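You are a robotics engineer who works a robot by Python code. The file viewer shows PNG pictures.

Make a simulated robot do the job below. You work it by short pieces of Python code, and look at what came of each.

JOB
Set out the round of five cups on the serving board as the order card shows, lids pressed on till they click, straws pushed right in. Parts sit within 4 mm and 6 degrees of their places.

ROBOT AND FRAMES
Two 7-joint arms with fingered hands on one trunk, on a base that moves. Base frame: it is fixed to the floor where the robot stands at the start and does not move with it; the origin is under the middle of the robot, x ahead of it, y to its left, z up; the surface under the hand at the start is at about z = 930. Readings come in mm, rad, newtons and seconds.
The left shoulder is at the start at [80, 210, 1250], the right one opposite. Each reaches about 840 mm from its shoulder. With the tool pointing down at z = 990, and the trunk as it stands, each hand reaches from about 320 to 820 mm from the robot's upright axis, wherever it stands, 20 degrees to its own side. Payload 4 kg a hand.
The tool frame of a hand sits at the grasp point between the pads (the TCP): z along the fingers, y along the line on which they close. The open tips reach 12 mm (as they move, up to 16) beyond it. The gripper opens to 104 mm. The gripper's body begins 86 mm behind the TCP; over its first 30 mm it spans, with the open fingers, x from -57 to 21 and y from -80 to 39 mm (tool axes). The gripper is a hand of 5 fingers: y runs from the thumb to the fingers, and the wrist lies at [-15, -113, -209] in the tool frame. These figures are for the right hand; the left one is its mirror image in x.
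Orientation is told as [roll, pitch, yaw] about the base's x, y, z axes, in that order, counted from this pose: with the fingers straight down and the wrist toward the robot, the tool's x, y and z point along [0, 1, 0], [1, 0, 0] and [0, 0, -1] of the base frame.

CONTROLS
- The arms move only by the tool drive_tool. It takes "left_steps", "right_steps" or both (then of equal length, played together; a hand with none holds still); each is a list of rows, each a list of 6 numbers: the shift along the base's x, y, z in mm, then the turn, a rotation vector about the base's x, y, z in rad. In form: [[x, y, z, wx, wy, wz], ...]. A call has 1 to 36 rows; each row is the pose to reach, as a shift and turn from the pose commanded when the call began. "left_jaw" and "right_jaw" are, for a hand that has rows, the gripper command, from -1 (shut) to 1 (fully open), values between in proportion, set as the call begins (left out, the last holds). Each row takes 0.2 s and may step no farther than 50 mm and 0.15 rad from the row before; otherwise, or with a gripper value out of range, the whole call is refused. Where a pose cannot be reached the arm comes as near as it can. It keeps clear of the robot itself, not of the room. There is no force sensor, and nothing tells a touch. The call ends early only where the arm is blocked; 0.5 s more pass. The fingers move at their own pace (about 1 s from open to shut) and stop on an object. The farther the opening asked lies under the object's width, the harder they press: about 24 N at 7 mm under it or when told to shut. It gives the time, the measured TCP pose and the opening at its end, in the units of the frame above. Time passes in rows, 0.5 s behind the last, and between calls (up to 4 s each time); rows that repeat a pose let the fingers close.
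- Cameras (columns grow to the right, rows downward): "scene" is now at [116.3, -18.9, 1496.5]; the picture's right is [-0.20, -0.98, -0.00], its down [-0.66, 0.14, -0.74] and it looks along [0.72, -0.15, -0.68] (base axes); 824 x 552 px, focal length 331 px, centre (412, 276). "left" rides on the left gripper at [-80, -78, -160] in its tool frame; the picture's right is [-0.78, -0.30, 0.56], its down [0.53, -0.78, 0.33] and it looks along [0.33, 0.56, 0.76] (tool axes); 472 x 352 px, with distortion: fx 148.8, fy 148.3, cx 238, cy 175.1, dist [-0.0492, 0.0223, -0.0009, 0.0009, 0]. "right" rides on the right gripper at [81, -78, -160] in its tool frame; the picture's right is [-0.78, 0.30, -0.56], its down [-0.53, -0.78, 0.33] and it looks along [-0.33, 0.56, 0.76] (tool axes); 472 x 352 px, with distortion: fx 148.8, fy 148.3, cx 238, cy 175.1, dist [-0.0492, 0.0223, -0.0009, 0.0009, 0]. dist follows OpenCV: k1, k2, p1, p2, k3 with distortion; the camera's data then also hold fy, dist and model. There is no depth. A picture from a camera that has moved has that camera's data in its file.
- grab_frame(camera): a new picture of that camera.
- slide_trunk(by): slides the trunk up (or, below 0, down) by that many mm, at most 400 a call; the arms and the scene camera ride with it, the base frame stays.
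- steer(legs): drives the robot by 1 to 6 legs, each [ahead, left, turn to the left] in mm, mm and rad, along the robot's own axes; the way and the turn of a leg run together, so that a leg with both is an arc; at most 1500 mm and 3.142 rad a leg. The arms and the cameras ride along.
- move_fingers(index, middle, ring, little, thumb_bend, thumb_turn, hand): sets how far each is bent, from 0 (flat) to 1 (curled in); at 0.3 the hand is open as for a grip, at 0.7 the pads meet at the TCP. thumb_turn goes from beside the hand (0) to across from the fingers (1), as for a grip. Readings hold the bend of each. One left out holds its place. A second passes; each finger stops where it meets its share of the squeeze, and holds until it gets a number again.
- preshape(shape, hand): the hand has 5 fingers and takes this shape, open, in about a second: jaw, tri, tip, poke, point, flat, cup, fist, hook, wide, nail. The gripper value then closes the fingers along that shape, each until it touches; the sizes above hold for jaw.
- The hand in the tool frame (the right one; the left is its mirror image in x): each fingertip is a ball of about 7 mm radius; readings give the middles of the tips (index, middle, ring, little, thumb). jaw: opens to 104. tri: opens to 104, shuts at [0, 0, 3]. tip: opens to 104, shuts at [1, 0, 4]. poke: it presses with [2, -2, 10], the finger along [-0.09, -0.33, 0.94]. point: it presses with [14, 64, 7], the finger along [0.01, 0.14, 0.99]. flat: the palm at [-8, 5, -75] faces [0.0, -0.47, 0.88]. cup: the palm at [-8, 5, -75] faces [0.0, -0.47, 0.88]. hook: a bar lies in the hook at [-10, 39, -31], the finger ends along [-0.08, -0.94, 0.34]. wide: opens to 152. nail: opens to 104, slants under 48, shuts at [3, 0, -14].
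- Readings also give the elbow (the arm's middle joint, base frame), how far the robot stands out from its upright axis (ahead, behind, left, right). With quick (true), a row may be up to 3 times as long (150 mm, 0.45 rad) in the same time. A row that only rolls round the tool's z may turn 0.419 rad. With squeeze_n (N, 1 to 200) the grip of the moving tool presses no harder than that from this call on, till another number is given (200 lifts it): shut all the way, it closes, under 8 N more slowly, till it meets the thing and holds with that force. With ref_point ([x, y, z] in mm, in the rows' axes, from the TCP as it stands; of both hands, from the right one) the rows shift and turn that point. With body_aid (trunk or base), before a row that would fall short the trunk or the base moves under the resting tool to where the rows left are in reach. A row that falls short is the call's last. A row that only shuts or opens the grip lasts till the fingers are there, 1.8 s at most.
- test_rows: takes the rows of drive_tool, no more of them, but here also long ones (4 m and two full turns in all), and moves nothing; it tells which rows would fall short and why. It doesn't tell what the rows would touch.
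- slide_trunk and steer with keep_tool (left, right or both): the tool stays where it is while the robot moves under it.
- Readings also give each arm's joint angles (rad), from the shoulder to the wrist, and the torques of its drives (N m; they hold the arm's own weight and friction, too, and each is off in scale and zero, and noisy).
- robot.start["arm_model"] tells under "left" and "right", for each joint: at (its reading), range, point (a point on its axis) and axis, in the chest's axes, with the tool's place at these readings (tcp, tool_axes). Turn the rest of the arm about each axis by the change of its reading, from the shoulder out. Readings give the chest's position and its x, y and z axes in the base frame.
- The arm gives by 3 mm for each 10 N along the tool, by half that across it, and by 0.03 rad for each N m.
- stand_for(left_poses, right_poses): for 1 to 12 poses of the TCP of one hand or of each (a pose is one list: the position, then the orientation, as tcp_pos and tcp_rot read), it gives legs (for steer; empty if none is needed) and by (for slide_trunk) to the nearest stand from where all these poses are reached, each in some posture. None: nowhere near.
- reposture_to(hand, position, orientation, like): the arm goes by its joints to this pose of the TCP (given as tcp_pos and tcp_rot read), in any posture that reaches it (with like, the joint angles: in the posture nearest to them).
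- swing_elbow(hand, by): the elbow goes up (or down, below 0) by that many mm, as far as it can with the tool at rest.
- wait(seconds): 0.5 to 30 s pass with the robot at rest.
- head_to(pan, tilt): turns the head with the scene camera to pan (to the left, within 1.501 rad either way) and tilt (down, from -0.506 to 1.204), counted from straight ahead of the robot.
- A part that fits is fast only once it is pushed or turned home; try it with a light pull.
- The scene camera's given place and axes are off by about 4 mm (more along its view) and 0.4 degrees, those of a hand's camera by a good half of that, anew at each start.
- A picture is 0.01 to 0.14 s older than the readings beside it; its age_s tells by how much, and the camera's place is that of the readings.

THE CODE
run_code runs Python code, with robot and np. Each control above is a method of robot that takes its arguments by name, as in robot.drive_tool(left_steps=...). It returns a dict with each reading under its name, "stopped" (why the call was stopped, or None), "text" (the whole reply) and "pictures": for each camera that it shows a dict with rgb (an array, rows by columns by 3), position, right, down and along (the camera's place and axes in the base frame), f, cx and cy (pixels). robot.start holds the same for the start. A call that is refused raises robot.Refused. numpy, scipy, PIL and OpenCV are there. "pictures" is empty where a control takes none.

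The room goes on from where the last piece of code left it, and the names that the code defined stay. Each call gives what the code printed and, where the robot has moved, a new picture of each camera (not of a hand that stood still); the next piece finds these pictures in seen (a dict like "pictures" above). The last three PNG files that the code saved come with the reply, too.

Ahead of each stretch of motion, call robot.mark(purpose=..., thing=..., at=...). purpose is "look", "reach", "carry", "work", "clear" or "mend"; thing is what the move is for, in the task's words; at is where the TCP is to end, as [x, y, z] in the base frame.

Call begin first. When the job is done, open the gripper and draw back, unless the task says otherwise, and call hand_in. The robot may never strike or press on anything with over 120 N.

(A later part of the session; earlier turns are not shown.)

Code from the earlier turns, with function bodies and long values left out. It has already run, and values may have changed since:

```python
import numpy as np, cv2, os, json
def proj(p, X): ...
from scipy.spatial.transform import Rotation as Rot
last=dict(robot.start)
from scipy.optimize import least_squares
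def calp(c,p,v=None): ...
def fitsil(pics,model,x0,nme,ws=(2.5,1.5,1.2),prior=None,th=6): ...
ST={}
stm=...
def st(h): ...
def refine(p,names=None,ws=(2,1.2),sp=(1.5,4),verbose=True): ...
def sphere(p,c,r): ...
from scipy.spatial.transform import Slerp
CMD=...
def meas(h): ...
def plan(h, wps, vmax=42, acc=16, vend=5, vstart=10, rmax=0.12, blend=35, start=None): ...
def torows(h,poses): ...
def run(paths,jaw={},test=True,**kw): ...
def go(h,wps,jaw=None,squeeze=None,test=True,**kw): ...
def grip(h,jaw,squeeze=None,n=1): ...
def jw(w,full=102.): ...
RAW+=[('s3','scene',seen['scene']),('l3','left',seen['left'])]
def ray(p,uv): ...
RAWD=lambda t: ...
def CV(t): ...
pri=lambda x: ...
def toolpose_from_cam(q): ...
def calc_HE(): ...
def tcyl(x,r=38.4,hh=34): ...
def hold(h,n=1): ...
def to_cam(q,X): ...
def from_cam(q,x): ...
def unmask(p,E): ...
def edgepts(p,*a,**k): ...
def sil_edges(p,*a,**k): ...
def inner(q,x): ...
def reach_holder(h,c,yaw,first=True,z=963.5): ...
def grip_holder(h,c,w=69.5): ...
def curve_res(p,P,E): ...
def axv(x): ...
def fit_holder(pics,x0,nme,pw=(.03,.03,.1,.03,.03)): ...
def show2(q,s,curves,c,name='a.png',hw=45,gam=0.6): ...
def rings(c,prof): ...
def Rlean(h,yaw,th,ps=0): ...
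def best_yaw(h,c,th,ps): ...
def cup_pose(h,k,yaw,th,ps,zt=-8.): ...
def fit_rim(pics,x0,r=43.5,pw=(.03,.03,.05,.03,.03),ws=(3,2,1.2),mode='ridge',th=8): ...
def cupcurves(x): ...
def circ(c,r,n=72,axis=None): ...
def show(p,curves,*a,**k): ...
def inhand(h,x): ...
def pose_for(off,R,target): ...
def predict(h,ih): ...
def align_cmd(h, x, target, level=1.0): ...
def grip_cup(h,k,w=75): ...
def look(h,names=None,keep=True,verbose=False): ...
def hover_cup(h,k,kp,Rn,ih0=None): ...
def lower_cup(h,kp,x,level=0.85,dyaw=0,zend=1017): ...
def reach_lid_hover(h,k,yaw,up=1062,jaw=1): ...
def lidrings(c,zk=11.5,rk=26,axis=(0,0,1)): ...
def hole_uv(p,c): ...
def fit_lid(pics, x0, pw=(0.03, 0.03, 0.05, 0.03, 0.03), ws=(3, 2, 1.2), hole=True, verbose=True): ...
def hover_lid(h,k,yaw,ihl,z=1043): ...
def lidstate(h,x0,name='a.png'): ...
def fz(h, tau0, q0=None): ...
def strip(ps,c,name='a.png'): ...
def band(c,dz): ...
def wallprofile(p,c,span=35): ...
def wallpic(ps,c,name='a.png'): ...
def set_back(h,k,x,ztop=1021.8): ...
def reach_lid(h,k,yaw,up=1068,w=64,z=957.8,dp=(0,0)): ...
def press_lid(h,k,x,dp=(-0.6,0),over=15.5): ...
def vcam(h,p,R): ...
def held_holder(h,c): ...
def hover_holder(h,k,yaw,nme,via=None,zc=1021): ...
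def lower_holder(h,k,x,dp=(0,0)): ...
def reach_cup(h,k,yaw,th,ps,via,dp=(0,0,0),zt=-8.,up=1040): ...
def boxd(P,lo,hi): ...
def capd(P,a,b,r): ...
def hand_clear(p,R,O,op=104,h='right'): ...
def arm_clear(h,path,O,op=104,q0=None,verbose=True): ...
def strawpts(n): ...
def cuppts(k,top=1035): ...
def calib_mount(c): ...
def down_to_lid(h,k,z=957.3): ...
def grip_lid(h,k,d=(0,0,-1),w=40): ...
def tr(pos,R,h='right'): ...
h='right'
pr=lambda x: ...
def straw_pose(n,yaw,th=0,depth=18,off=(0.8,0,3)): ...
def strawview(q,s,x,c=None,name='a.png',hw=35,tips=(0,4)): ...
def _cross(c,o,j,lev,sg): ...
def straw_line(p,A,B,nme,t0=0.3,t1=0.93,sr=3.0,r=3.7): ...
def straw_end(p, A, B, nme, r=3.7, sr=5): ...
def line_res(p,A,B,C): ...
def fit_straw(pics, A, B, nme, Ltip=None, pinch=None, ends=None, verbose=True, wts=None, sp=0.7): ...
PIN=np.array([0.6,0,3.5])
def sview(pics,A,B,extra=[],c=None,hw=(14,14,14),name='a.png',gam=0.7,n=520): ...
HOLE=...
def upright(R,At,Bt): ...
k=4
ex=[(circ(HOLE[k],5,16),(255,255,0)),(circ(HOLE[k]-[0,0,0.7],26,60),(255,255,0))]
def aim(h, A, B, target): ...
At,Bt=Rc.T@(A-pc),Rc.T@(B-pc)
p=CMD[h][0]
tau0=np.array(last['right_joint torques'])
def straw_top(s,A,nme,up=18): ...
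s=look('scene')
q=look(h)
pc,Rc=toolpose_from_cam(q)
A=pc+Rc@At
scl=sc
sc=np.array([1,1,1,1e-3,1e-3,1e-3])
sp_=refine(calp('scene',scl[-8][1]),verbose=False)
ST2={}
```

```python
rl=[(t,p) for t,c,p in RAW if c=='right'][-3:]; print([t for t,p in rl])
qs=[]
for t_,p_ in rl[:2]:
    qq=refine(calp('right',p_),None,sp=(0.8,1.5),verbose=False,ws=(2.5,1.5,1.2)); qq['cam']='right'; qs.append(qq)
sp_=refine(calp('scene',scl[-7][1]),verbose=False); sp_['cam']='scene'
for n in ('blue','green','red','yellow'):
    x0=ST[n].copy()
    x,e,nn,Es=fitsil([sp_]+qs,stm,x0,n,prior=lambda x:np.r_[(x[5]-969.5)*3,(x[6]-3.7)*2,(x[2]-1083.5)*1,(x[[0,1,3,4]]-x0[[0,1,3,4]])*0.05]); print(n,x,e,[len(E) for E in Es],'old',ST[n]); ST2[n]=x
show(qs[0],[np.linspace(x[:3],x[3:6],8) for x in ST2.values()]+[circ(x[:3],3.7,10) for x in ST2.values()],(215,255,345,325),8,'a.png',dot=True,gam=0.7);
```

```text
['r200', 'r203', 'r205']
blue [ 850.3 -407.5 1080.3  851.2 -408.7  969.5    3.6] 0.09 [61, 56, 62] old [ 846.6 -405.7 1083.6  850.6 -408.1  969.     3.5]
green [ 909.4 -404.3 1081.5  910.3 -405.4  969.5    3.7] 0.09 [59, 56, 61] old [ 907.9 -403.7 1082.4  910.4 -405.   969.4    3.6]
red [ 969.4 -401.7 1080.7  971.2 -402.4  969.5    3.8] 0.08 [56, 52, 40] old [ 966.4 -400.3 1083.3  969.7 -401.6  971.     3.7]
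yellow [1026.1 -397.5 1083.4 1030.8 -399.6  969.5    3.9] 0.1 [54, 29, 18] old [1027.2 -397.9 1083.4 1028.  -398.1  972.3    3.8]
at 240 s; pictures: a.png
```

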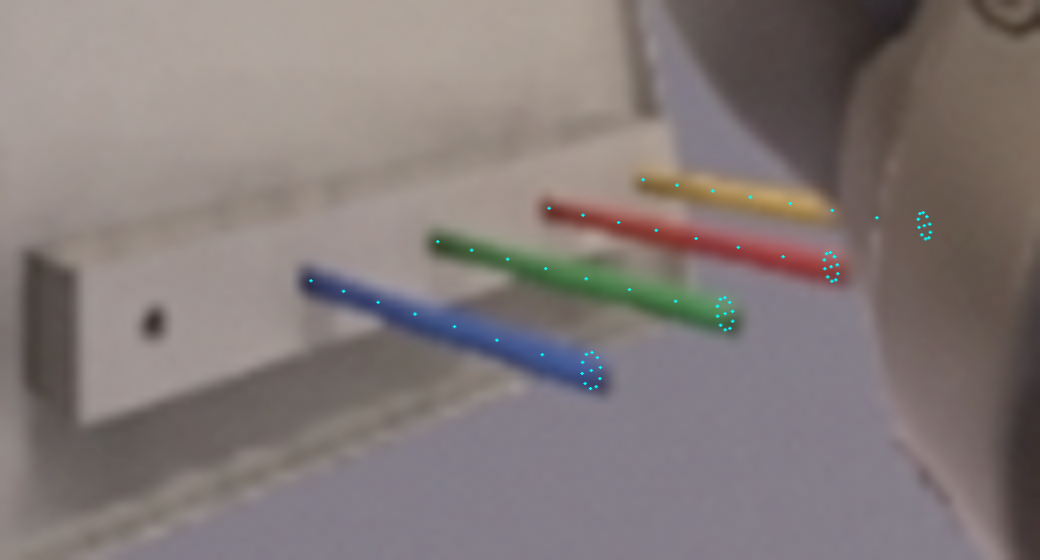

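```python
for n,xy in {'blue':(850,-408),'green':(909.9,-405),'red':(969.9,-402),'yellow':(1029.5,-399)}.items(): ST[n]=np.array([*xy,1083.5,*xy,969.5,3.7])
PLACED={4:'black'}; INRACK=['blue','green','red','yellow']
def placedpts(): return np.vstack([np.linspace(HOLE[k],HOLE[k]+[0,0,66],10) for k in PLACED])
def reach_straw(n,yaw,w=26,dry=False,up=1132,th=0,dp=(0,0,0)):
    h='right'; p=CMD[h][0]; g,Rg,ax=straw_pose(n,yaw,th,depth=18,off=(0.6,0,3.5)); g=g+dp
    path=hold(h)+plan(h,[([p[0],p[1],up],None),([g[0]-10,g[1],up],Rg),([g[0],g[1],1100],None,18),(g,None,10)],blend=16,vend=3,vstart=10)
    O=[strawpts(m) for m in INRACK if m!=n]
    if O: arm_clear(h,path,np.vstack(O),w)
    arm_clear(h,path,strawpts(n),w); arm_clear(h,path,placedpts(),w)
    if dry: print(np.array([p for p,R in path]).round()); print(robot.test_rows(right_steps=torows(h,path))['text'][:300]); return
    robot.mark(purpose='reach',thing=n+' straw',at=[float(v) for v in g])
    run({h:path},{h:jw(w)}); return pregrasp(n)
def pregrasp(n):
    h='right'; s=look('scene'); q=look(h); pc,Rc=toolpose_from_cam(q); x0=ST[n]
    print('by map',Rc.T@(x0[:3]-[0,0,18]-pc),'by reading',meas(h)[1].T@(x0[:3]-[0,0,18]-meas(h)[0]))
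    for nm,P in (('hand',[q]),('both',[q,s])):
        x,e,nn,Es=fitsil(P,stm,x0,n,prior=lambda x:np.r_[(x[5]-969.5)*2,(x[6]-3.7)*2,(x[2]-1083.5)*1,(x[[0,1,3,4]]-x0[[0,1,3,4]])*0.15])
        a=(x[:3]-x[3:6])/np.linalg.norm(x[:3]-x[3:6]); print(nm,x,e,[len(E) for E in Es],'grip point in tool',Rc.T@(x[:3]-18*a-pc))
    print('tips',last['right_fingertips'][0],last['right_fingertips'][4]); strawview(q,s,x0); return q,s
reach_straw('blue',20,dry=True)
```

```text
hand clearance (np.float64(16.2), 'curled', 15, [850.0, -409.0, 1069.0]) forearm (np.float64(209.0), 15, [480.0, -518.0, 1157.0]) end q [0.78, 1.29, -0.94, 1.08, 1.12, -1.32, -0.19]
hand clearance (np.float64(8.7), 'fingers', 12, [849.0, -409.0, 1097.0]) forearm (np.float64(175.9), 15, [480.0, -518.0, 1157.0]) end q [0.78, 1.29, -0.94, 1.08, 1.12, -1.32, -0.19]
hand clearance (np.float64(8.2), 'thumb', 0, [649.0, -249.0, 1081.0]) forearm (np.float64(167.0), 0, [443.0, -518.0, 1101.0]) end q [0.78, 1.29, -0.94, 1.08, 1.12, -1.32, -0.19]
[[ 649. -249. 1081.]
 [ 649. -249. 1099.]
 [ 651. -251. 1128.]
 [ 675. -271. 1132.]
 [ 701. -293. 1132.]
 [ 728. -314. 1132.]
 [ 754. -336. 1132.]
 [ 780. -358. 1132.]
 [ 806. -380. 1132.]
 [ 829. -399. 1132.]
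 [ 841. -408. 1126.]
 [ 847. -409. 1110.]
 [ 849. -409. 1097.]
 [ 850. -409. 1087.]
 [ 850. -409. 1077.]
 [ 850. -409. 1069.]]
every row is in reach
right fingertips at the last pose, as now bent (base frame): [[859.0, -405.0, 1064.0], [852.0, -417.0, 1127.0], [855.0, -434.0, 1133.0], [858.0, -446.0, 1138.0], [842.0, -411.0, 1065.0]]
at 240 s; pictures: scene
```

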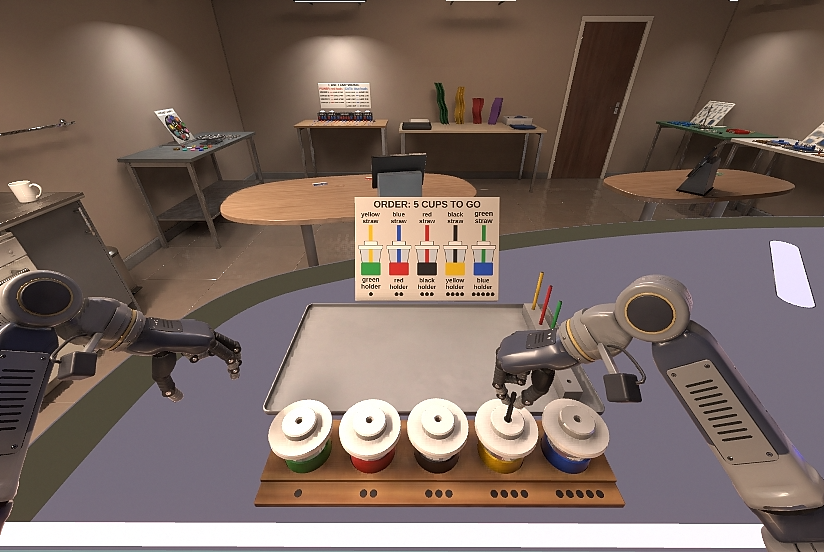

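```python
q,s=reach_straw('blue',20)
```

```text
hand clearance (np.float64(16.2), 'curled', 15, [850.0, -409.0, 1069.0]) forearm (np.float64(209.0), 15, [480.0, -518.0, 1157.0]) end q [0.78, 1.29, -0.94, 1.08, 1.12, -1.32, -0.19]
hand clearance (np.float64(8.7), 'fingers', 12, [849.0, -409.0, 1097.0]) forearm (np.float64(175.9), 15, [480.0, -518.0, 1157.0]) end q [0.78, 1.29, -0.94, 1.08, 1.12, -1.32, -0.19]
hand clearance (np.float64(8.2), 'thumb', 0, [649.0, -249.0, 1081.0]) forearm (np.float64(167.0), 0, [443.0, -518.0, 1101.0]) end q [0.78, 1.29, -0.94, 1.08, 1.12, -1.32, -0.19]
right 16 rows; t 244.4 pos [ 852.1 -409.2 1068.8] err [ 1.89 -0.64 -0.2 ] [0.23 0.21 0.05] w 28.6
  (unrefined right 0 [0. 0. 0.] [ 0. -0. -0.] )
by map [ 2.  -1.5  2.7] by reading [ 1.8 -1.6  3.3]
hand [ 850.3 -407.3 1083.5  850.2 -407.6  969.5    3.5] 0.11 [56] grip point in tool [ 2.5 -1.   2.7]
both [ 846.7 -405.6 1083.4  849.6 -407.7  969.5    3.4] 0.1 [53, 61] grip point in tool [ 4.9 -3.5  2.8]
tips [0.6, 19.8, 5.0] [0.0, -20.5, 3.9]
at 244 s; pictures: scene, right, a.png
```

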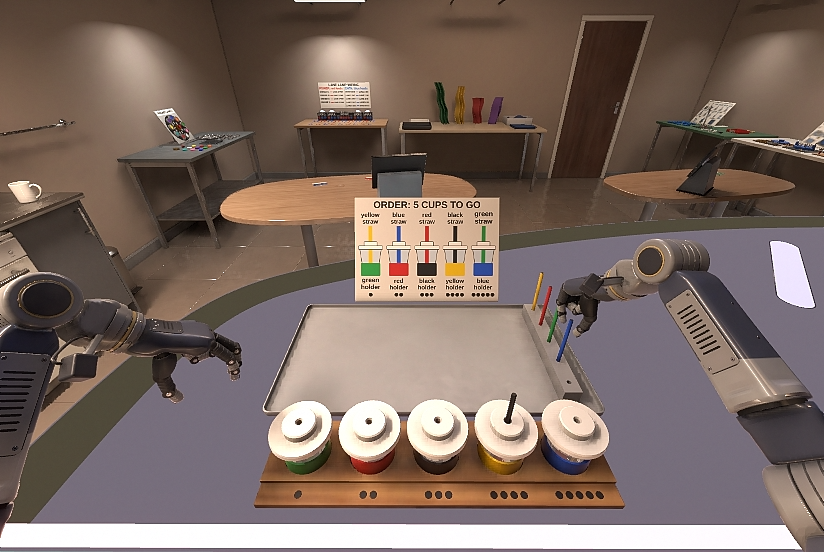

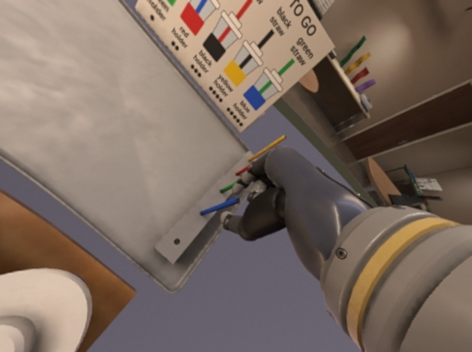

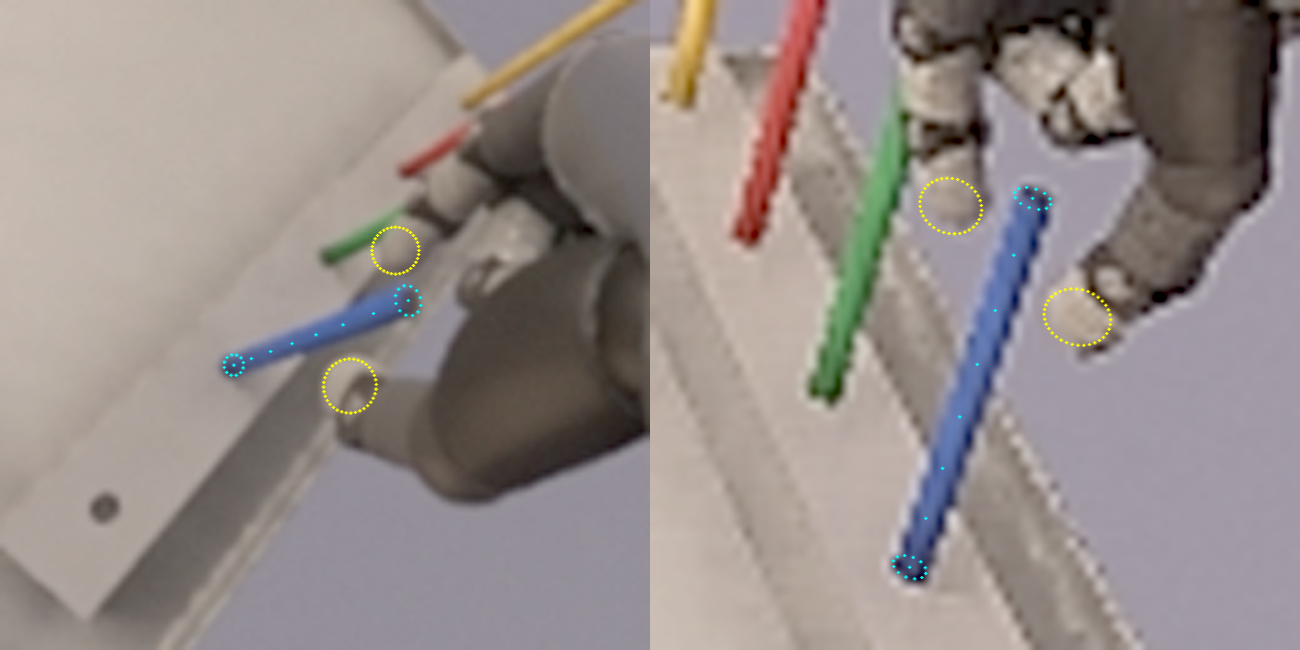

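```python
def pinch(d):
    h='right'; t=CMD[h][0]+CMD[h][1]@np.array(d,float)
    run({h:[(t,CMD[h][1])]*2},{h:-1},squeeze_n=8); tp=np.array(last['right_fingertips']); print('tips',tp[0],tp[4])
    if not 4<last['right_gripper_width']<9: raise RuntimeError('pinch')
def carry_straw(n,k,yaw,th=0,via=None,dry=False,lift=48,zt=1048,At=None,Bt=None):
    h='right'; p,R=CMD[h]
    Rn=Rlean(h,yaw,th); dz=Rn.T@[0,0,-1.]; At=PIN.copy(); Bt=PIN+128*dz
    t=np.r_[HOLE[k][:2],zt]-Rn@Bt; u=(p-t)*[1,1,0]; u/=np.linalg.norm(u)
    wps=[(p+[0,0,12],None,8),(p+[0,0,lift+14],None,22),(np.r_[p[:2]-u[:2]*45,t[2]+12],None)]+[(np.r_[v,t[2]+14],None) for v in (via or [])]+[(t+u*12+[0,0,14],Rn),(t,None,8)]
    if via:
        # spread the turn over the way
        P=[np.array(w[0]) for w in wps[2:-1]]; L_=np.r_[0,np.cumsum([np.linalg.norm(b-a) for a,b in zip(P,P[1:])])]; S_=Slerp([0,L_[-1]],Rot.from_matrix([R,Rn]))
        for i in range(1,len(P)-1): wps[2+i]=(P[i],S_(L_[i]).as_matrix())
    path=plan(h,wps,vmax=36,acc=10,vstart=5,vend=3,blend=14 if not via else 14)
    tips_=np.array([pp+R_@Bt for pp,R_ in path])
    O=np.vstack([placedpts()]+[strawpts(m) for m in INRACK if m!=n])
    print('straw clearance',min(capd(O,pp+R_@At,pp+R_@Bt,3.7).min() for pp,R_ in path).round(1)); arm_clear(h,path+[(t-[0,0,45],Rn),(t-[0,0,96],Rn)],O,10)
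    if dry: print(tips_.round()); print(robot.test_rows(right_steps=torows(h,path+[(t-[0,0,45],Rn),(t-[0,0,96],Rn)]))['text'][:400]); return
    robot.mark(purpose='carry',thing=n+' straw',at=[float(v) for v in t-[0,0,94]])
    run({h:path}); INRACK.remove(n); return hovercheck(n,k,At,Bt)
def hovercheck(n,k,At,Bt,ends=(False,False)):
    h='right'; st(h); s=look('scene'); q=look(h); pc,Rc=toolpose_from_cam(q); print('cam tcp',pc,len(q['E']))
    A,B=fit_straw([s,q],pc+Rc@At,pc+Rc@Bt,n,Ltip=(128,1),ends=list(ends),sp=1.0)
    print('tool',Rc.T@(A-pc),Rc.T@(B-pc),'hole',HOLE[k])
    for p in (s,q): fit_lid([p],[*HOLE[k][:2],1022.8,0,0],pw=(.05,.05,10,5,5),hole=False)
    ex=[(circ(HOLE[k]+[0,0,.4],5.2,16),(255,255,0)),(circ(HOLE[k]-[0,0,0.7],26,60),(255,255,0))]
    sview([s,q],A,B,ex,c=(A+B)/2,hw=(55,35),n=500,name='b.png'); sview([s,q],A,B,ex,hw=(16,11),n=600)
    return q,s,A,B
pinch((1.4,-0.8,0))
carry_straw('blue',2,20,dry=True)
```

```text
right 2 rows; t 245.3 pos [ 850.1 -408.3 1068.1] err [ 1.13 -0.78 -0.9 ] [0.23 0.21 0.05] w 12.4
tips [ 0.9 12.4  4.2] [  0.  -12.7   2.8]
Traceback (most recent call last):
  File "code127", line 29, in <module>
    pinch((1.4,-0.8,0))
    ~~~~~^^^^^^^^^^^^^^
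  File "code127", line 4, in pinch
    if not 4<last['right_gripper_width']<9: raise RuntimeError('pinch')
                                            ^^^^^^^^^^^^^^^^^^^^^^^^^^^
RuntimeError: pinch
at 245 s; pictures: scene, right
```

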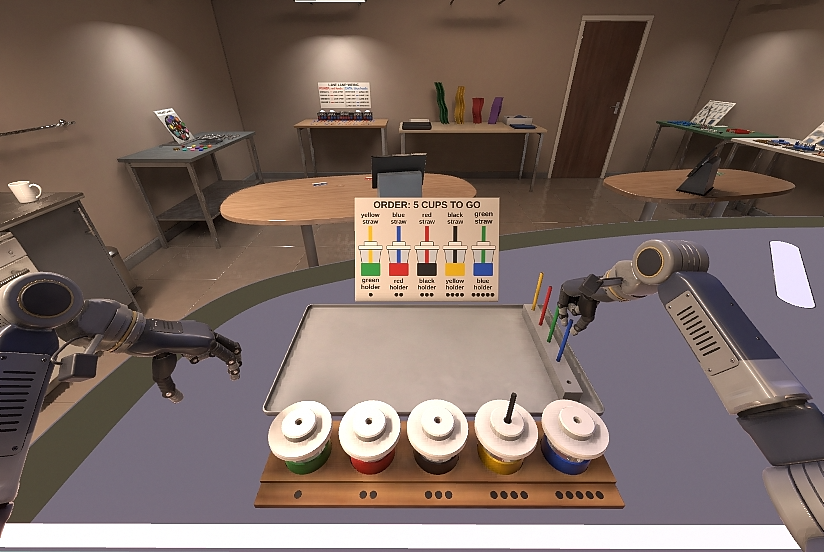

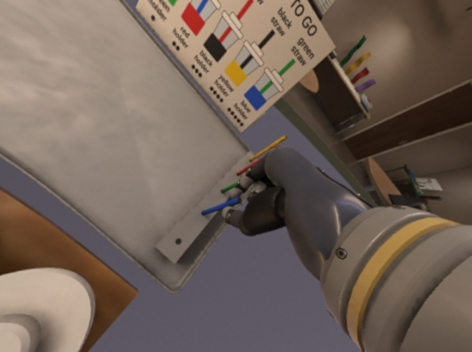

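```python
s=look('scene'); q=look('right'); st('right'); strawview(q,s,ST['blue'])
carry_straw('blue',2,20,dry=True)
```

```text
(unrefined right 0 [0. 0. 0.] [0. 0. 0.] )
right t 245.3 pos [850.1, -408.3, 1068.1] rot [ 0.29  0.11 20.05] w 12.4 elbow [479.3, -519.8, 1157.4] chest z 1251.3
   tips [[0.9, 12.4, 4.2], [-7.9, -3.3, -47.4], [-25.0, -7.2, -54.5], [-37.0, -9.1, -61.6], [0.0, -12.7, 2.8]] bend [0.65, 0.93, 0.95, 0.96, 0.65, 1.0]
   q [0.784, 1.286, -0.944, 1.101, 1.117, -1.319, -0.18] tau [0.8, 14.54, 5.74, 2.69, 0.07, 0.85, -0.18]
straw clearance 57.5
hand clearance (np.float64(22.2), 'curled', 0, [849.0, -408.0, 1076.0]) forearm (np.float64(98.8), 22, [570.0, -363.0, 1198.0]) end q [0.14, 1.41, -1.28, 1.75, 0.84, -1.65, 1.15]
[[ 849. -407.  945.]
 [ 849. -407.  954.]
 [ 849. -407.  970.]
 [ 849. -407.  992.]
 [ 844. -398. 1013.]
 [ 835. -381. 1039.]
 [ 822. -360. 1060.]
 [ 805. -329. 1060.]
 [ 788. -298. 1060.]
 [ 771. -267. 1061.]
 [ 754. -236. 1061.]
 [ 736. -205. 1061.]
 [ 719. -174. 1061.]
 [ 702. -143. 1061.]
 [ 685. -112. 1062.]
 [ 668.  -82. 1062.]
 [ 654.  -57. 1062.]
 [ 646.  -42. 1062.]
 [ 642.  -35. 1058.]
 [ 639.  -30. 1053.]
 [ 637.  -26. 1048.]]
every row is in reach
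right fingertips at the last pose, as now bent (base frame): [[647.0, -23.0, 1078.0], [637.0, -36.0, 1129.0], [640.0, -53.0, 1137.0], [642.0, -65.0, 1144.0], [628.0, -31.0, 1079.0]]
at 245 s; pictures: scene, right, a.png
```

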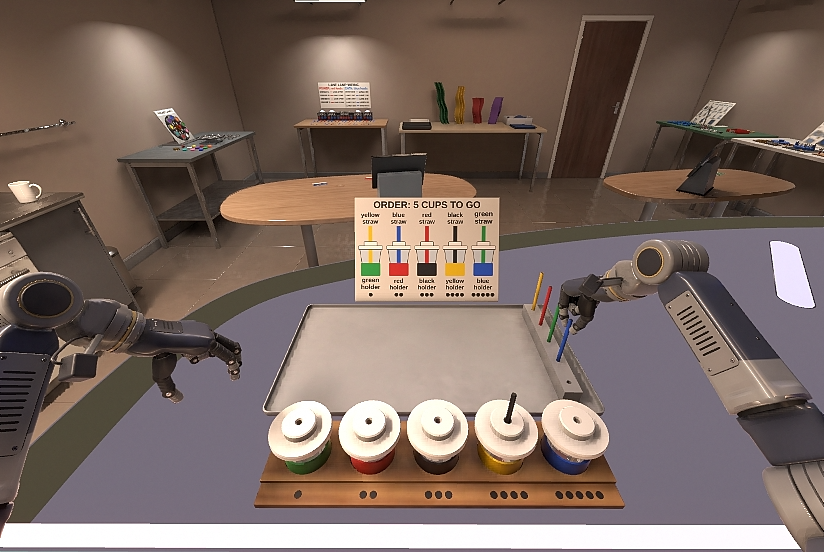

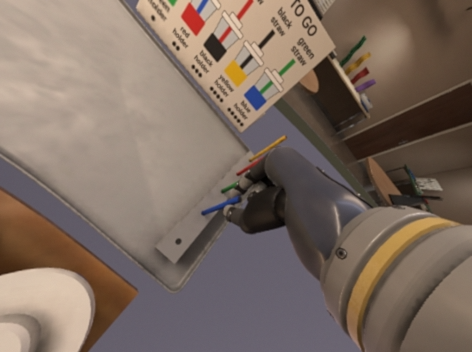

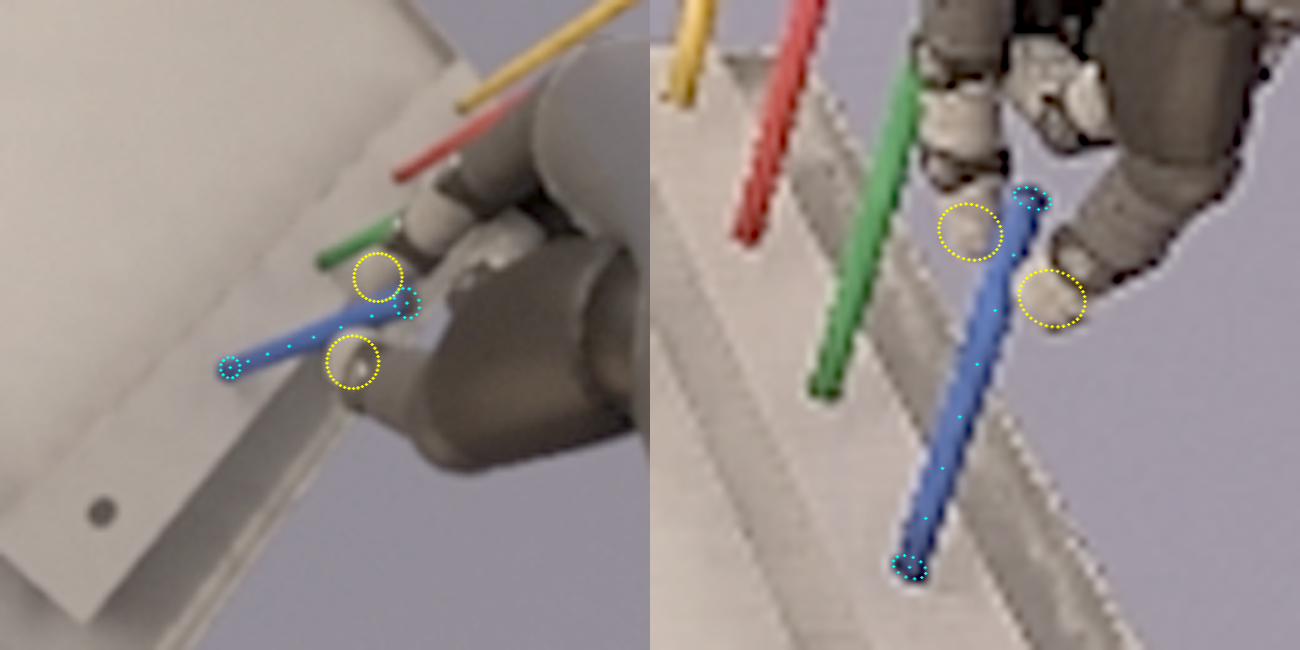

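```python
grip('right',-1,8); print(last['right_fingertips'][0],last['right_fingertips'][4])
assert 4<last['right_gripper_width']<9
q,s,A,B=carry_straw('blue',2,20)
```

```text
right 1 rows; t 246.2 pos [ 850.2 -408.3 1068.1] err [ 1.23 -0.78 -0.9 ] [0.23 0.21 0.05] w 8.0
[1.0, 9.3, 3.3] [-0.1, -10.5, 1.8]
straw clearance 57.5
hand clearance (np.float64(22.2), 'curled', 0, [849.0, -408.0, 1076.0]) forearm (np.float64(98.7), 22, [570.0, -363.0, 1198.0]) end q [0.14, 1.41, -1.28, 1.75, 0.84, -1.65, 1.15]
right 21 rows; t 251.4 pos [ 638.9  -28.6 1179.8] err [ 1.69 -1.74  0.3 ] [0.12 0.17 0.05] w 6.5
right t 251.4 pos [638.9, -28.6, 1179.8] rot [ 0.17  0.11 20.05] w 6.5 elbow [574.4, -358.2, 1271.4] chest z 1246.4
   tips [[0.6, 7.3, 4.5], [-8.3, -2.9, -58.7], [-24.3, -3.6, -65.1], [-37.3, -5.9, -70.5], [0.0, -8.5, 2.2]] bend [0.69, 1.0, 1.0, 1.0, 0.67, 1.0]
   q [0.113, 1.682, -1.138, 1.655, 1.101, -1.745, 1.11] tau [1.09, 11.82, 6.42, -0.09, -0.7, 0.27, -0.18]
cam tcp [ 639.1  -27.6 1178.7] 14
pinch [ 638.6  -25.5 1175.2] d [-0.3  1.6 -0. ] tip [ 632.7  -28.3 1047.4] sd [1.  0.4 1.4] L 128.0 tilt [2.6 1.3]
    scene 36 line [ 0.3 -0.2  0.2] end None
    right 22 line [ 0.1  0.1 -0. ] end None
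tool [2.2 0.3 3.5] [  1.   -6.1 131.4] hole [ 637.   -26.3 1035. ]
lid [ 637.   -26.4 1022.8   -0.    -0. ] 0.13 [81] []
lid [ 637.   -26.6 1022.8   -0.    -0. ] 0.1 [62] []
at 251 s; pictures: scene, right, b.png, a.png
```

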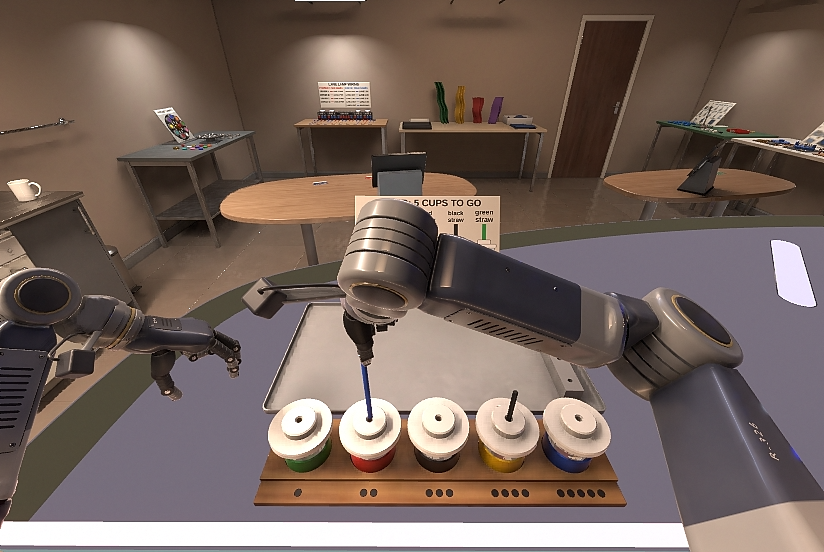

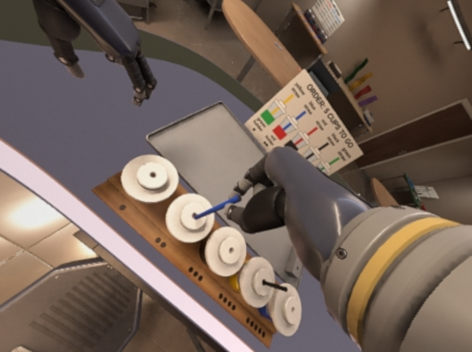

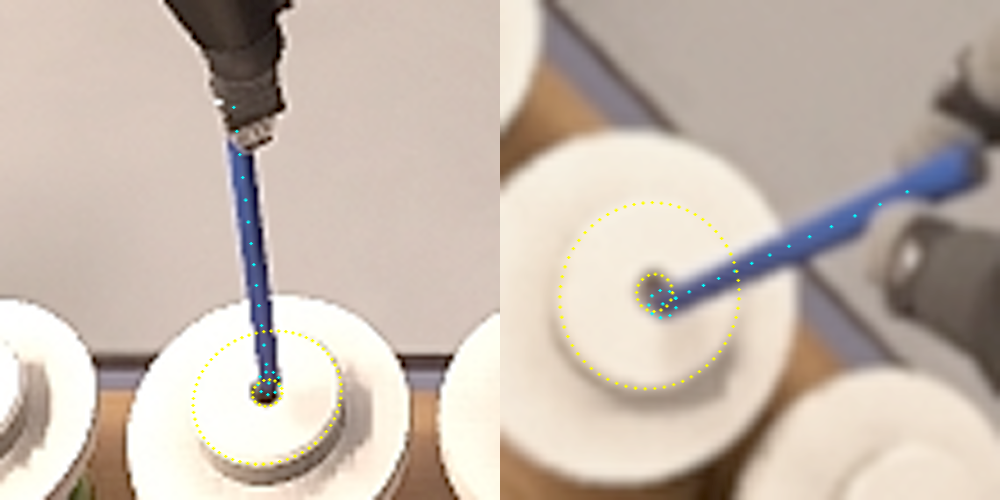

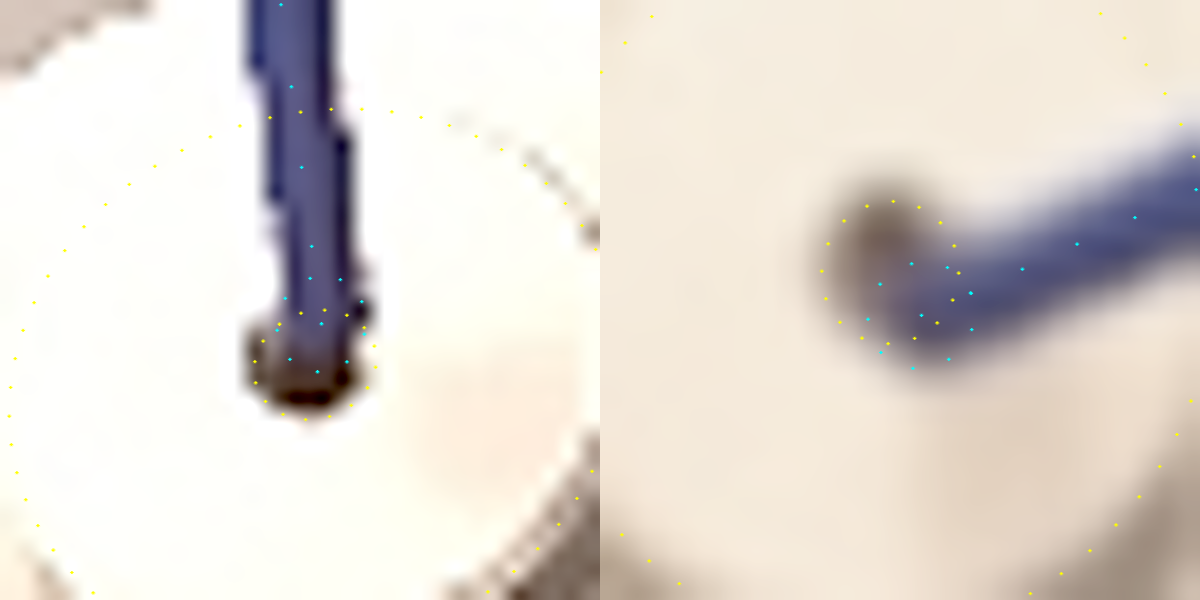

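```python
pc,Rc=toolpose_from_cam(q)
def fit_straw2(pics,A,B,nme,L=128,t0=0.05,t1=0.9,sp=3):
    A=np.array(A,float); B=np.array(B,float); A0=A.copy(); B0=B.copy()
    for sr in (2,1.5):
        obs=[straw_line(p,A,B,nme,t0,t1,sr) for p in pics]
        def f(x):
            a,b=x[:3],x[3:]; r=[(a-A0)/[sp,sp,0.3],(b-B0)/15,[(np.linalg.norm(a-b)-L)/0.3]]
            for p,(C,T,W) in zip(pics,obs): r.append(line_res(p,a,b,C)/0.35*np.sqrt(6/len(C)))
            return np.concatenate(r)
        so=least_squares(f,np.r_[A,B],loss='soft_l1',f_scale=0.5); A,B=so.x[:3],so.x[3:]
    for p,(C,T,W) in zip(pics,obs): print(p['cam'],np.round(line_res(p,A,B,C),1),np.round(W,1))
    print(A,B,np.degrees((A-B)[:2]/(A-B)[2])); return A,B
A2,B2=fit_straw2([s,q],A,B,'blue'); print('tool',Rc.T@(A2-pc),Rc.T@(B2-pc))
d=(A2-B2)/128
tp=np.array(last['right_fingertips'])
u=proj(q,A2)[0]; show(q,[np.linspace(A2+16*d,B2,30),circ(A2+16*d,3.7,12),(sphere(q,pc+Rc@tp[0],6.5),(255,255,0)),(sphere(q,pc+Rc@tp[4],7),(255,255,0))],(u[0]-50,u[1]-25,u[0]+25,u[1]+30),14,'a.png',dot=True,gam=0.6);
```

```text
scene [ 1.9  1.4  0.6  0.1 -0.1 -0.1 -0.1 -0.1 -0.2 -0.2 -0.2 -0.1 -0.   0.   0.  -0.  -0.1 -0.   0.1  0.1 -0.  -0.2 -0.2 -0.2 -0.1 -0.1 -0.  -0.1 -0.3 -0.3 -0.1
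  0.2  0.4  0.4  0.1 -0.  -0.1  0.1  0.3  0.4] [2.7 2.9 3.4 3.7 3.8 3.9 3.9 3.9 4.  4.  3.9 3.9 3.8 3.9 3.9 3.9 3.9 3.9 3.9 3.9 4.  4.  4.  4.  4.  4.  4.1 3.9 3.5 3.5 3.5 3.5 3.4 3.2 3.1 3.3 3.5 3.6 3.5
 3.4]
right [ 1.3  1.   0.5 -0.1 -0.2 -0.2 -0.2 -0.2 -0.2 -0.3 -0.3 -0.1 -0.1 -0.   0.   0.1  0.   0.  -0.   0.   0.   0.   0.1  0.1  0.1  0.1] [3.1 3.3 3.4 3.7 3.8 3.8 3.8 3.8 3.9 3.9 3.8 3.9 4.  3.9 4.  4.  3.9 4.  4.  4.1 4.  4.1 4.1 4.1 4.2 4.2]
[ 638.2  -24.9 1175.2] [ 633.   -28.7 1047.4] [2.3 1.7]
tool [2.8 0.1 3.5] [  0.6  -5.9 131.4]
at 251 s; pictures: a.png
```

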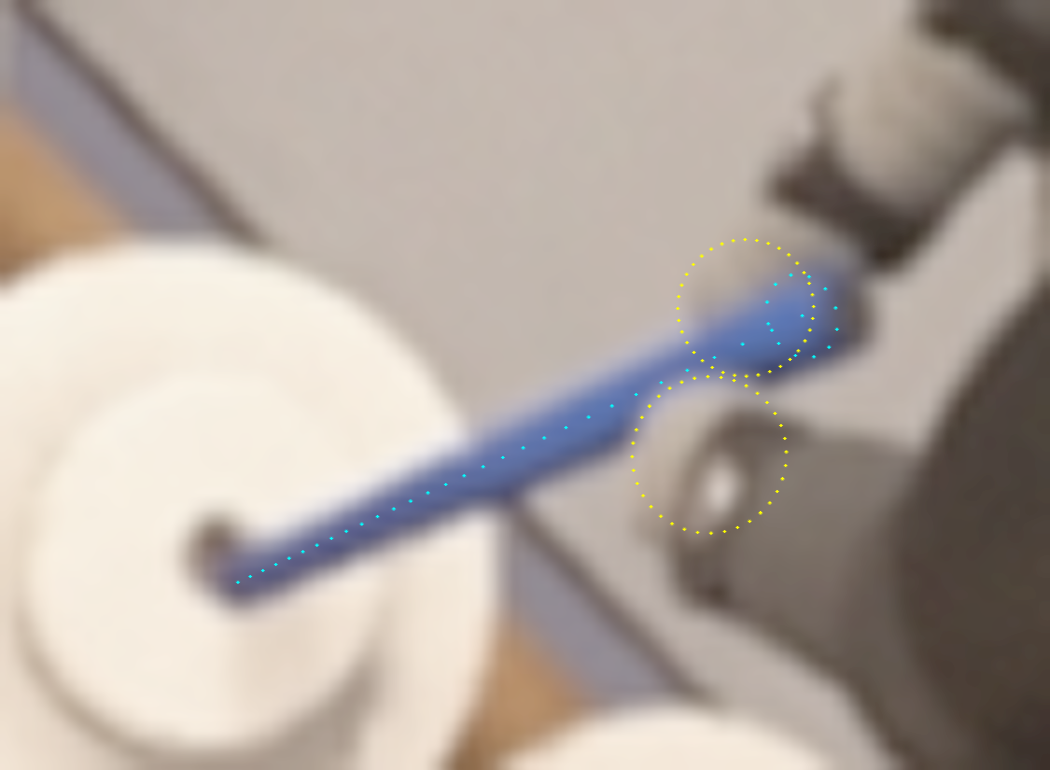

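```python
def insert(n,k,q,A,B,dh=(0.3,0.0),zend=None):
    h='right'; pc,Rc=toolpose_from_cam(q); At,Bt=Rc.T@(A-pc),Rc.T@(B-pc); H=HOLE[k]+[*dh,0]
    tau0=np.array(last['right_joint torques']); t1,R1=aim(h,A,B,[H[0],H[1],1043.5])
    robot.mark(purpose='work',thing=n+' straw',at=[float(H[0]),float(H[1]),1082.])
    go(h,[(t1,R1,4),(t1-[0,0,22],None)],vmax=5.5,vstart=3,vend=5,blend=1); F=fz(h,tau0)
    s=look('scene'); q=look(h); pc,Rc=toolpose_from_cam(q); print('F',F,'cam tcp',pc,len(q['E']))
    A,Bv=fit_straw([s,q],pc+Rc@At,pc+Rc@(At+(Bt-At)*0.8),n,Ltip=(102.4,0.3),ends=[False,False],sp=1.5)
    ex=[(circ(HOLE[k]+[0,0,.4],5.2,16),(255,255,0))]; sview([s,q],A,Bv,ex,c=(A+Bv)/2,hw=(55,35),n=500,name='b.png')
    X=A+(Bv-A)*(A[2]-1030)/(A[2]-Bv[2]); print('at hole',X-H)
    if F[2]<-2.5 or np.hypot(*(X-H)[:2])>2.2 or np.hypot(*(A-Bv)[:2])>5: raise RuntimeError('not in the hole')
    return push_down(n,k,A,Bv,pc,zend)
def push_down(n,k,A,Bv,pc,zend=None):
    h='right'; tau0=np.array(last['right_joint torques']); H=HOLE[k]
    X=A+(Bv-A)*(A[2]-1030)/(A[2]-Bv[2]); t2,R2=aim(h,A,X,[H[0],H[1],1030]); dz=(A[2]-(zend or 1076.5))
    go(h,[(t2-[0,0,dz-12],R2),(t2-[0.3,0,dz],None,4)],vmax=14,acc=5,vstart=6,vend=3,blend=2); print('F',fz(h,tau0)); st(h)
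    s=look('scene'); q=look(h); pc2,Rc=toolpose_from_cam(q); A2=A+pc2-pc; print('cam tcp',pc2,'pinch',A2,'top',straw_top(s,A2,n))
    sview([s,q],A2,HOLE[k],[(circ([*H[:2],1099.5],3.7,12),(255,255,0))],c=(A2+HOLE[k])/2,hw=(45,35),n=600); PLACED[k]=n; return q,s
q,s=insert('blue',2,q,A2,B2)
```

```text
right 6 rows; t 252.9 pos [ 636.7  -29.4 1153.9] err [ 0.56 -1.03  0.24] [ 0.24  0.4  -0.08] w 6.5
F [ 0.7  0.8 -0.5] cam tcp [ 637.3  -29.  1153.5] 15
pinch [ 636.   -26.2 1150.1] d [-0.5  0.1  0. ] tip [ 636.4  -26.1 1047.7] sd [1.  0.4 1.5] L 102.4 tilt [-0.2 -0.1]
    scene 26 line [ 1.2 -0.   0. ] end None
    right 18 line [0.  0.  0.1] end None
at hole [-0.8  0.2 -5. ]
right 9 rows; t 255.2 pos [ 637.5  -28.9 1082.2] err [ 0.65 -0.42  2.11] [0.46 0.04 0.09] w 6.5
F [-0.9 -1.3 -3.8]
right t 255.2 pos [637.5, -28.9, 1082.2] rot [ 1.26 -2.64 20.05] w 6.5 elbow [572.9, -377.4, 1214.2] chest z 1251.3
   tips [[0.6, 8.7, 2.7], [-8.3, -2.9, -58.7], [-24.3, -3.6, -65.1], [-37.3, -5.9, -70.5], [0.0, -8.5, 2.2]] bend [0.7, 1.0, 1.0, 1.0, 0.68, 1.0]
   q [0.183, 1.459, -1.349, 1.806, 0.853, -1.574, 1.225] tau [0.95, 10.29, 4.77, -0.02, -0.24, -0.09, -0.33]
cam tcp [ 638.4  -28.5 1081.8] pinch [ 637.2  -25.6 1078.4] top 1086.3921467363134
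at 255 s; pictures: scene, right, b.png, a.png
```

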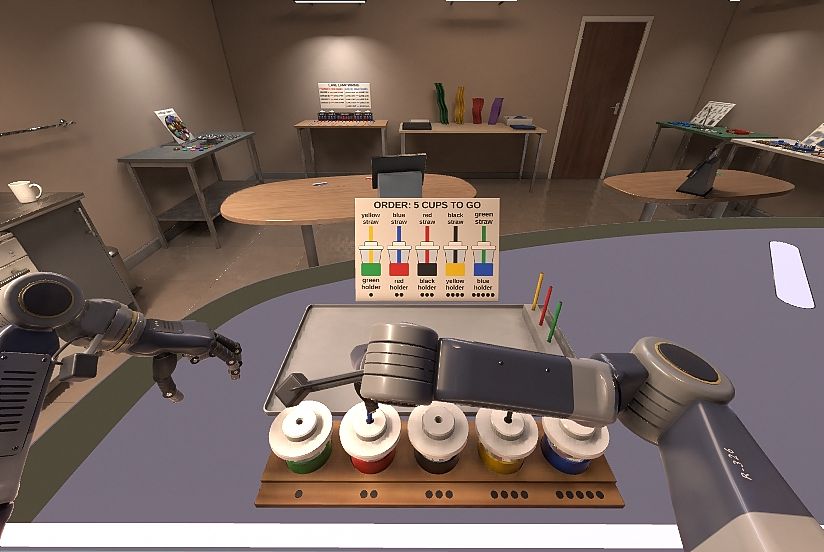

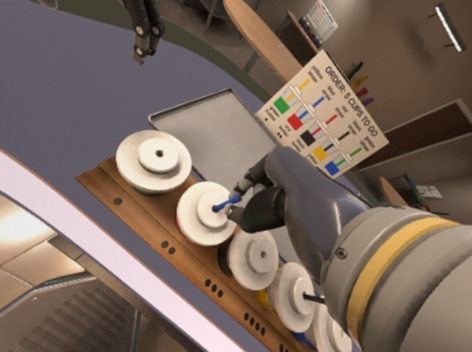

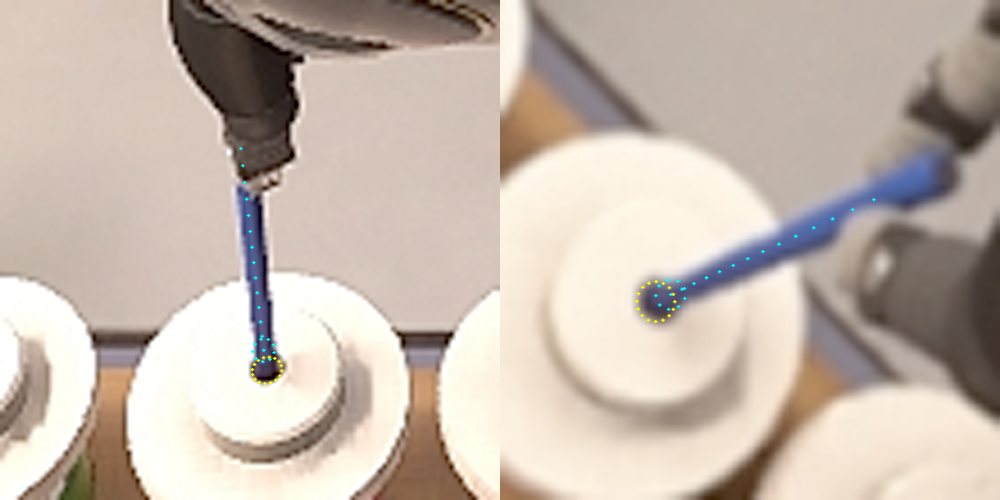

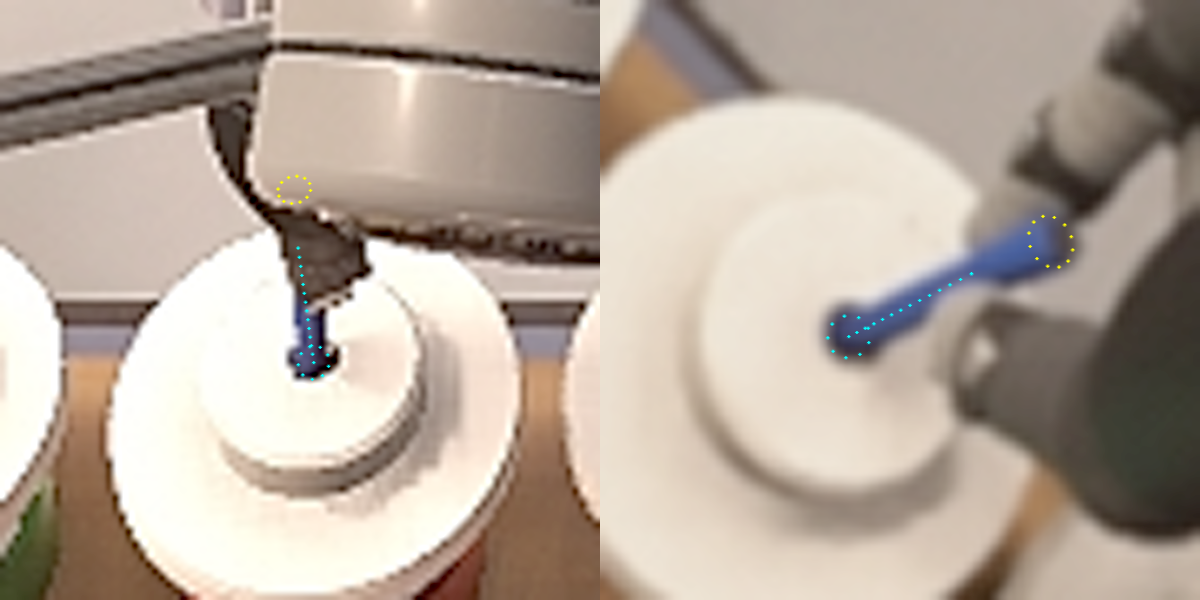

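```python
reach_straw('green',20,dry=True,dp=(-1.2,0.7,0))
q,s=reach_straw('green',20,dp=(-1.2,0.7,0))
```

```text
hand clearance (np.float64(16.9), 'curled', 19, [909.0, -405.0, 1069.0]) forearm (np.float64(209.7), 19, [518.0, -490.0, 1203.0]) end q [0.61, 1.44, -1.05, 0.71, 1.27, -1.18, -0.32]
hand clearance (np.float64(7.7), 'fingers', 16, [908.0, -405.0, 1097.0]) forearm (np.float64(176.3), 19, [518.0, -490.0, 1203.0]) end q [0.61, 1.44, -1.05, 0.71, 1.27, -1.18, -0.32]
hand clearance (np.float64(7.2), 'fingers', 0, [637.0, -28.0, 1080.0]) forearm (np.float64(117.0), 0, [569.0, -377.0, 1213.0]) end q [0.61, 1.44, -1.05, 0.71, 1.27, -1.18, -0.32]
[[ 637.  -28. 1080.]
 [ 637.  -28. 1098.]
 [ 639.  -31. 1127.]
 [ 659.  -61. 1132.]
 [ 683.  -94. 1132.]
 [ 706. -128. 1132.]
 [ 730. -162. 1132.]
 [ 753. -195. 1132.]
 [ 777. -229. 1132.]
 [ 800. -263. 1132.]
 [ 823. -296. 1132.]
 [ 847. -330. 1132.]
 [ 870. -364. 1132.]
 [ 890. -393. 1132.]
 [ 900. -404. 1125.]
 [ 906. -405. 1109.]
 [ 908. -405. 1097.]
 [ 909. -405. 1087.]
 [ 909. -405. 1077.]
 [ 909. -405. 1069.]]
every row is in reach
right fingertips at the last pose, as now bent (base frame): [[917.0, -402.0, 1065.0], [911.0, -414.0, 1127.0], [915.0, -430.0, 1133.0], [918.0, -442.0, 1138.0], [901.0, -408.0, 1066.0]]
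hand clearance (np.float64(16.9), 'curled', 19, [909.0, -405.0, 1069.0]) forearm (np.float64(209.7), 19, [518.0, -490.0, 1203.0]) end q [0.61, 1.44, -1.05, 0.71, 1.27, -1.18, -0.32]
hand clearance (np.float64(7.7), 'fingers', 16, [908.0, -405.0, 1097.0]) forearm (np.float64(176.3), 19, [518.0, -490.0, 1203.0]) end q [0.61, 1.44, -1.05, 0.71, 1.27, -1.18, -0.32]
hand clearance (np.float64(7.2), 'fingers', 0, [637.0, -28.0, 1080.0]) forearm (np.float64(117.0), 0, [569.0, -377.0, 1213.0]) end q [0.61, 1.44, -1.05, 0.71, 1.27, -1.18, -0.32]
right 20 rows; t 260.9 pos [ 910.7 -405.6 1070.1] err [ 1.79 -0.74  1.1 ] [ 0.05  0.2  -0.  ] w 22.5
  (unrefined right 0 [0. 0. 0.] [-0.  0. -0.] )
by map [-0.2 -0.1  3.6] by reading [ 0.8 -0.5  4.6]
hand [ 909.8 -404.1 1083.5  909.8 -404.5  969.5    3.4] 0.08 [55] grip point in tool [0.7 0.1 3.6]
both [ 906.9 -402.8 1083.4  909.7 -404.6  969.5    3.4] 0.09 [53, 59] grip point in tool [ 2.5 -1.8  3.7]
tips [0.7, 20.3, 5.6] [0.1, -21.0, 2.8]
at 261 s; pictures: scene, right, a.png
```

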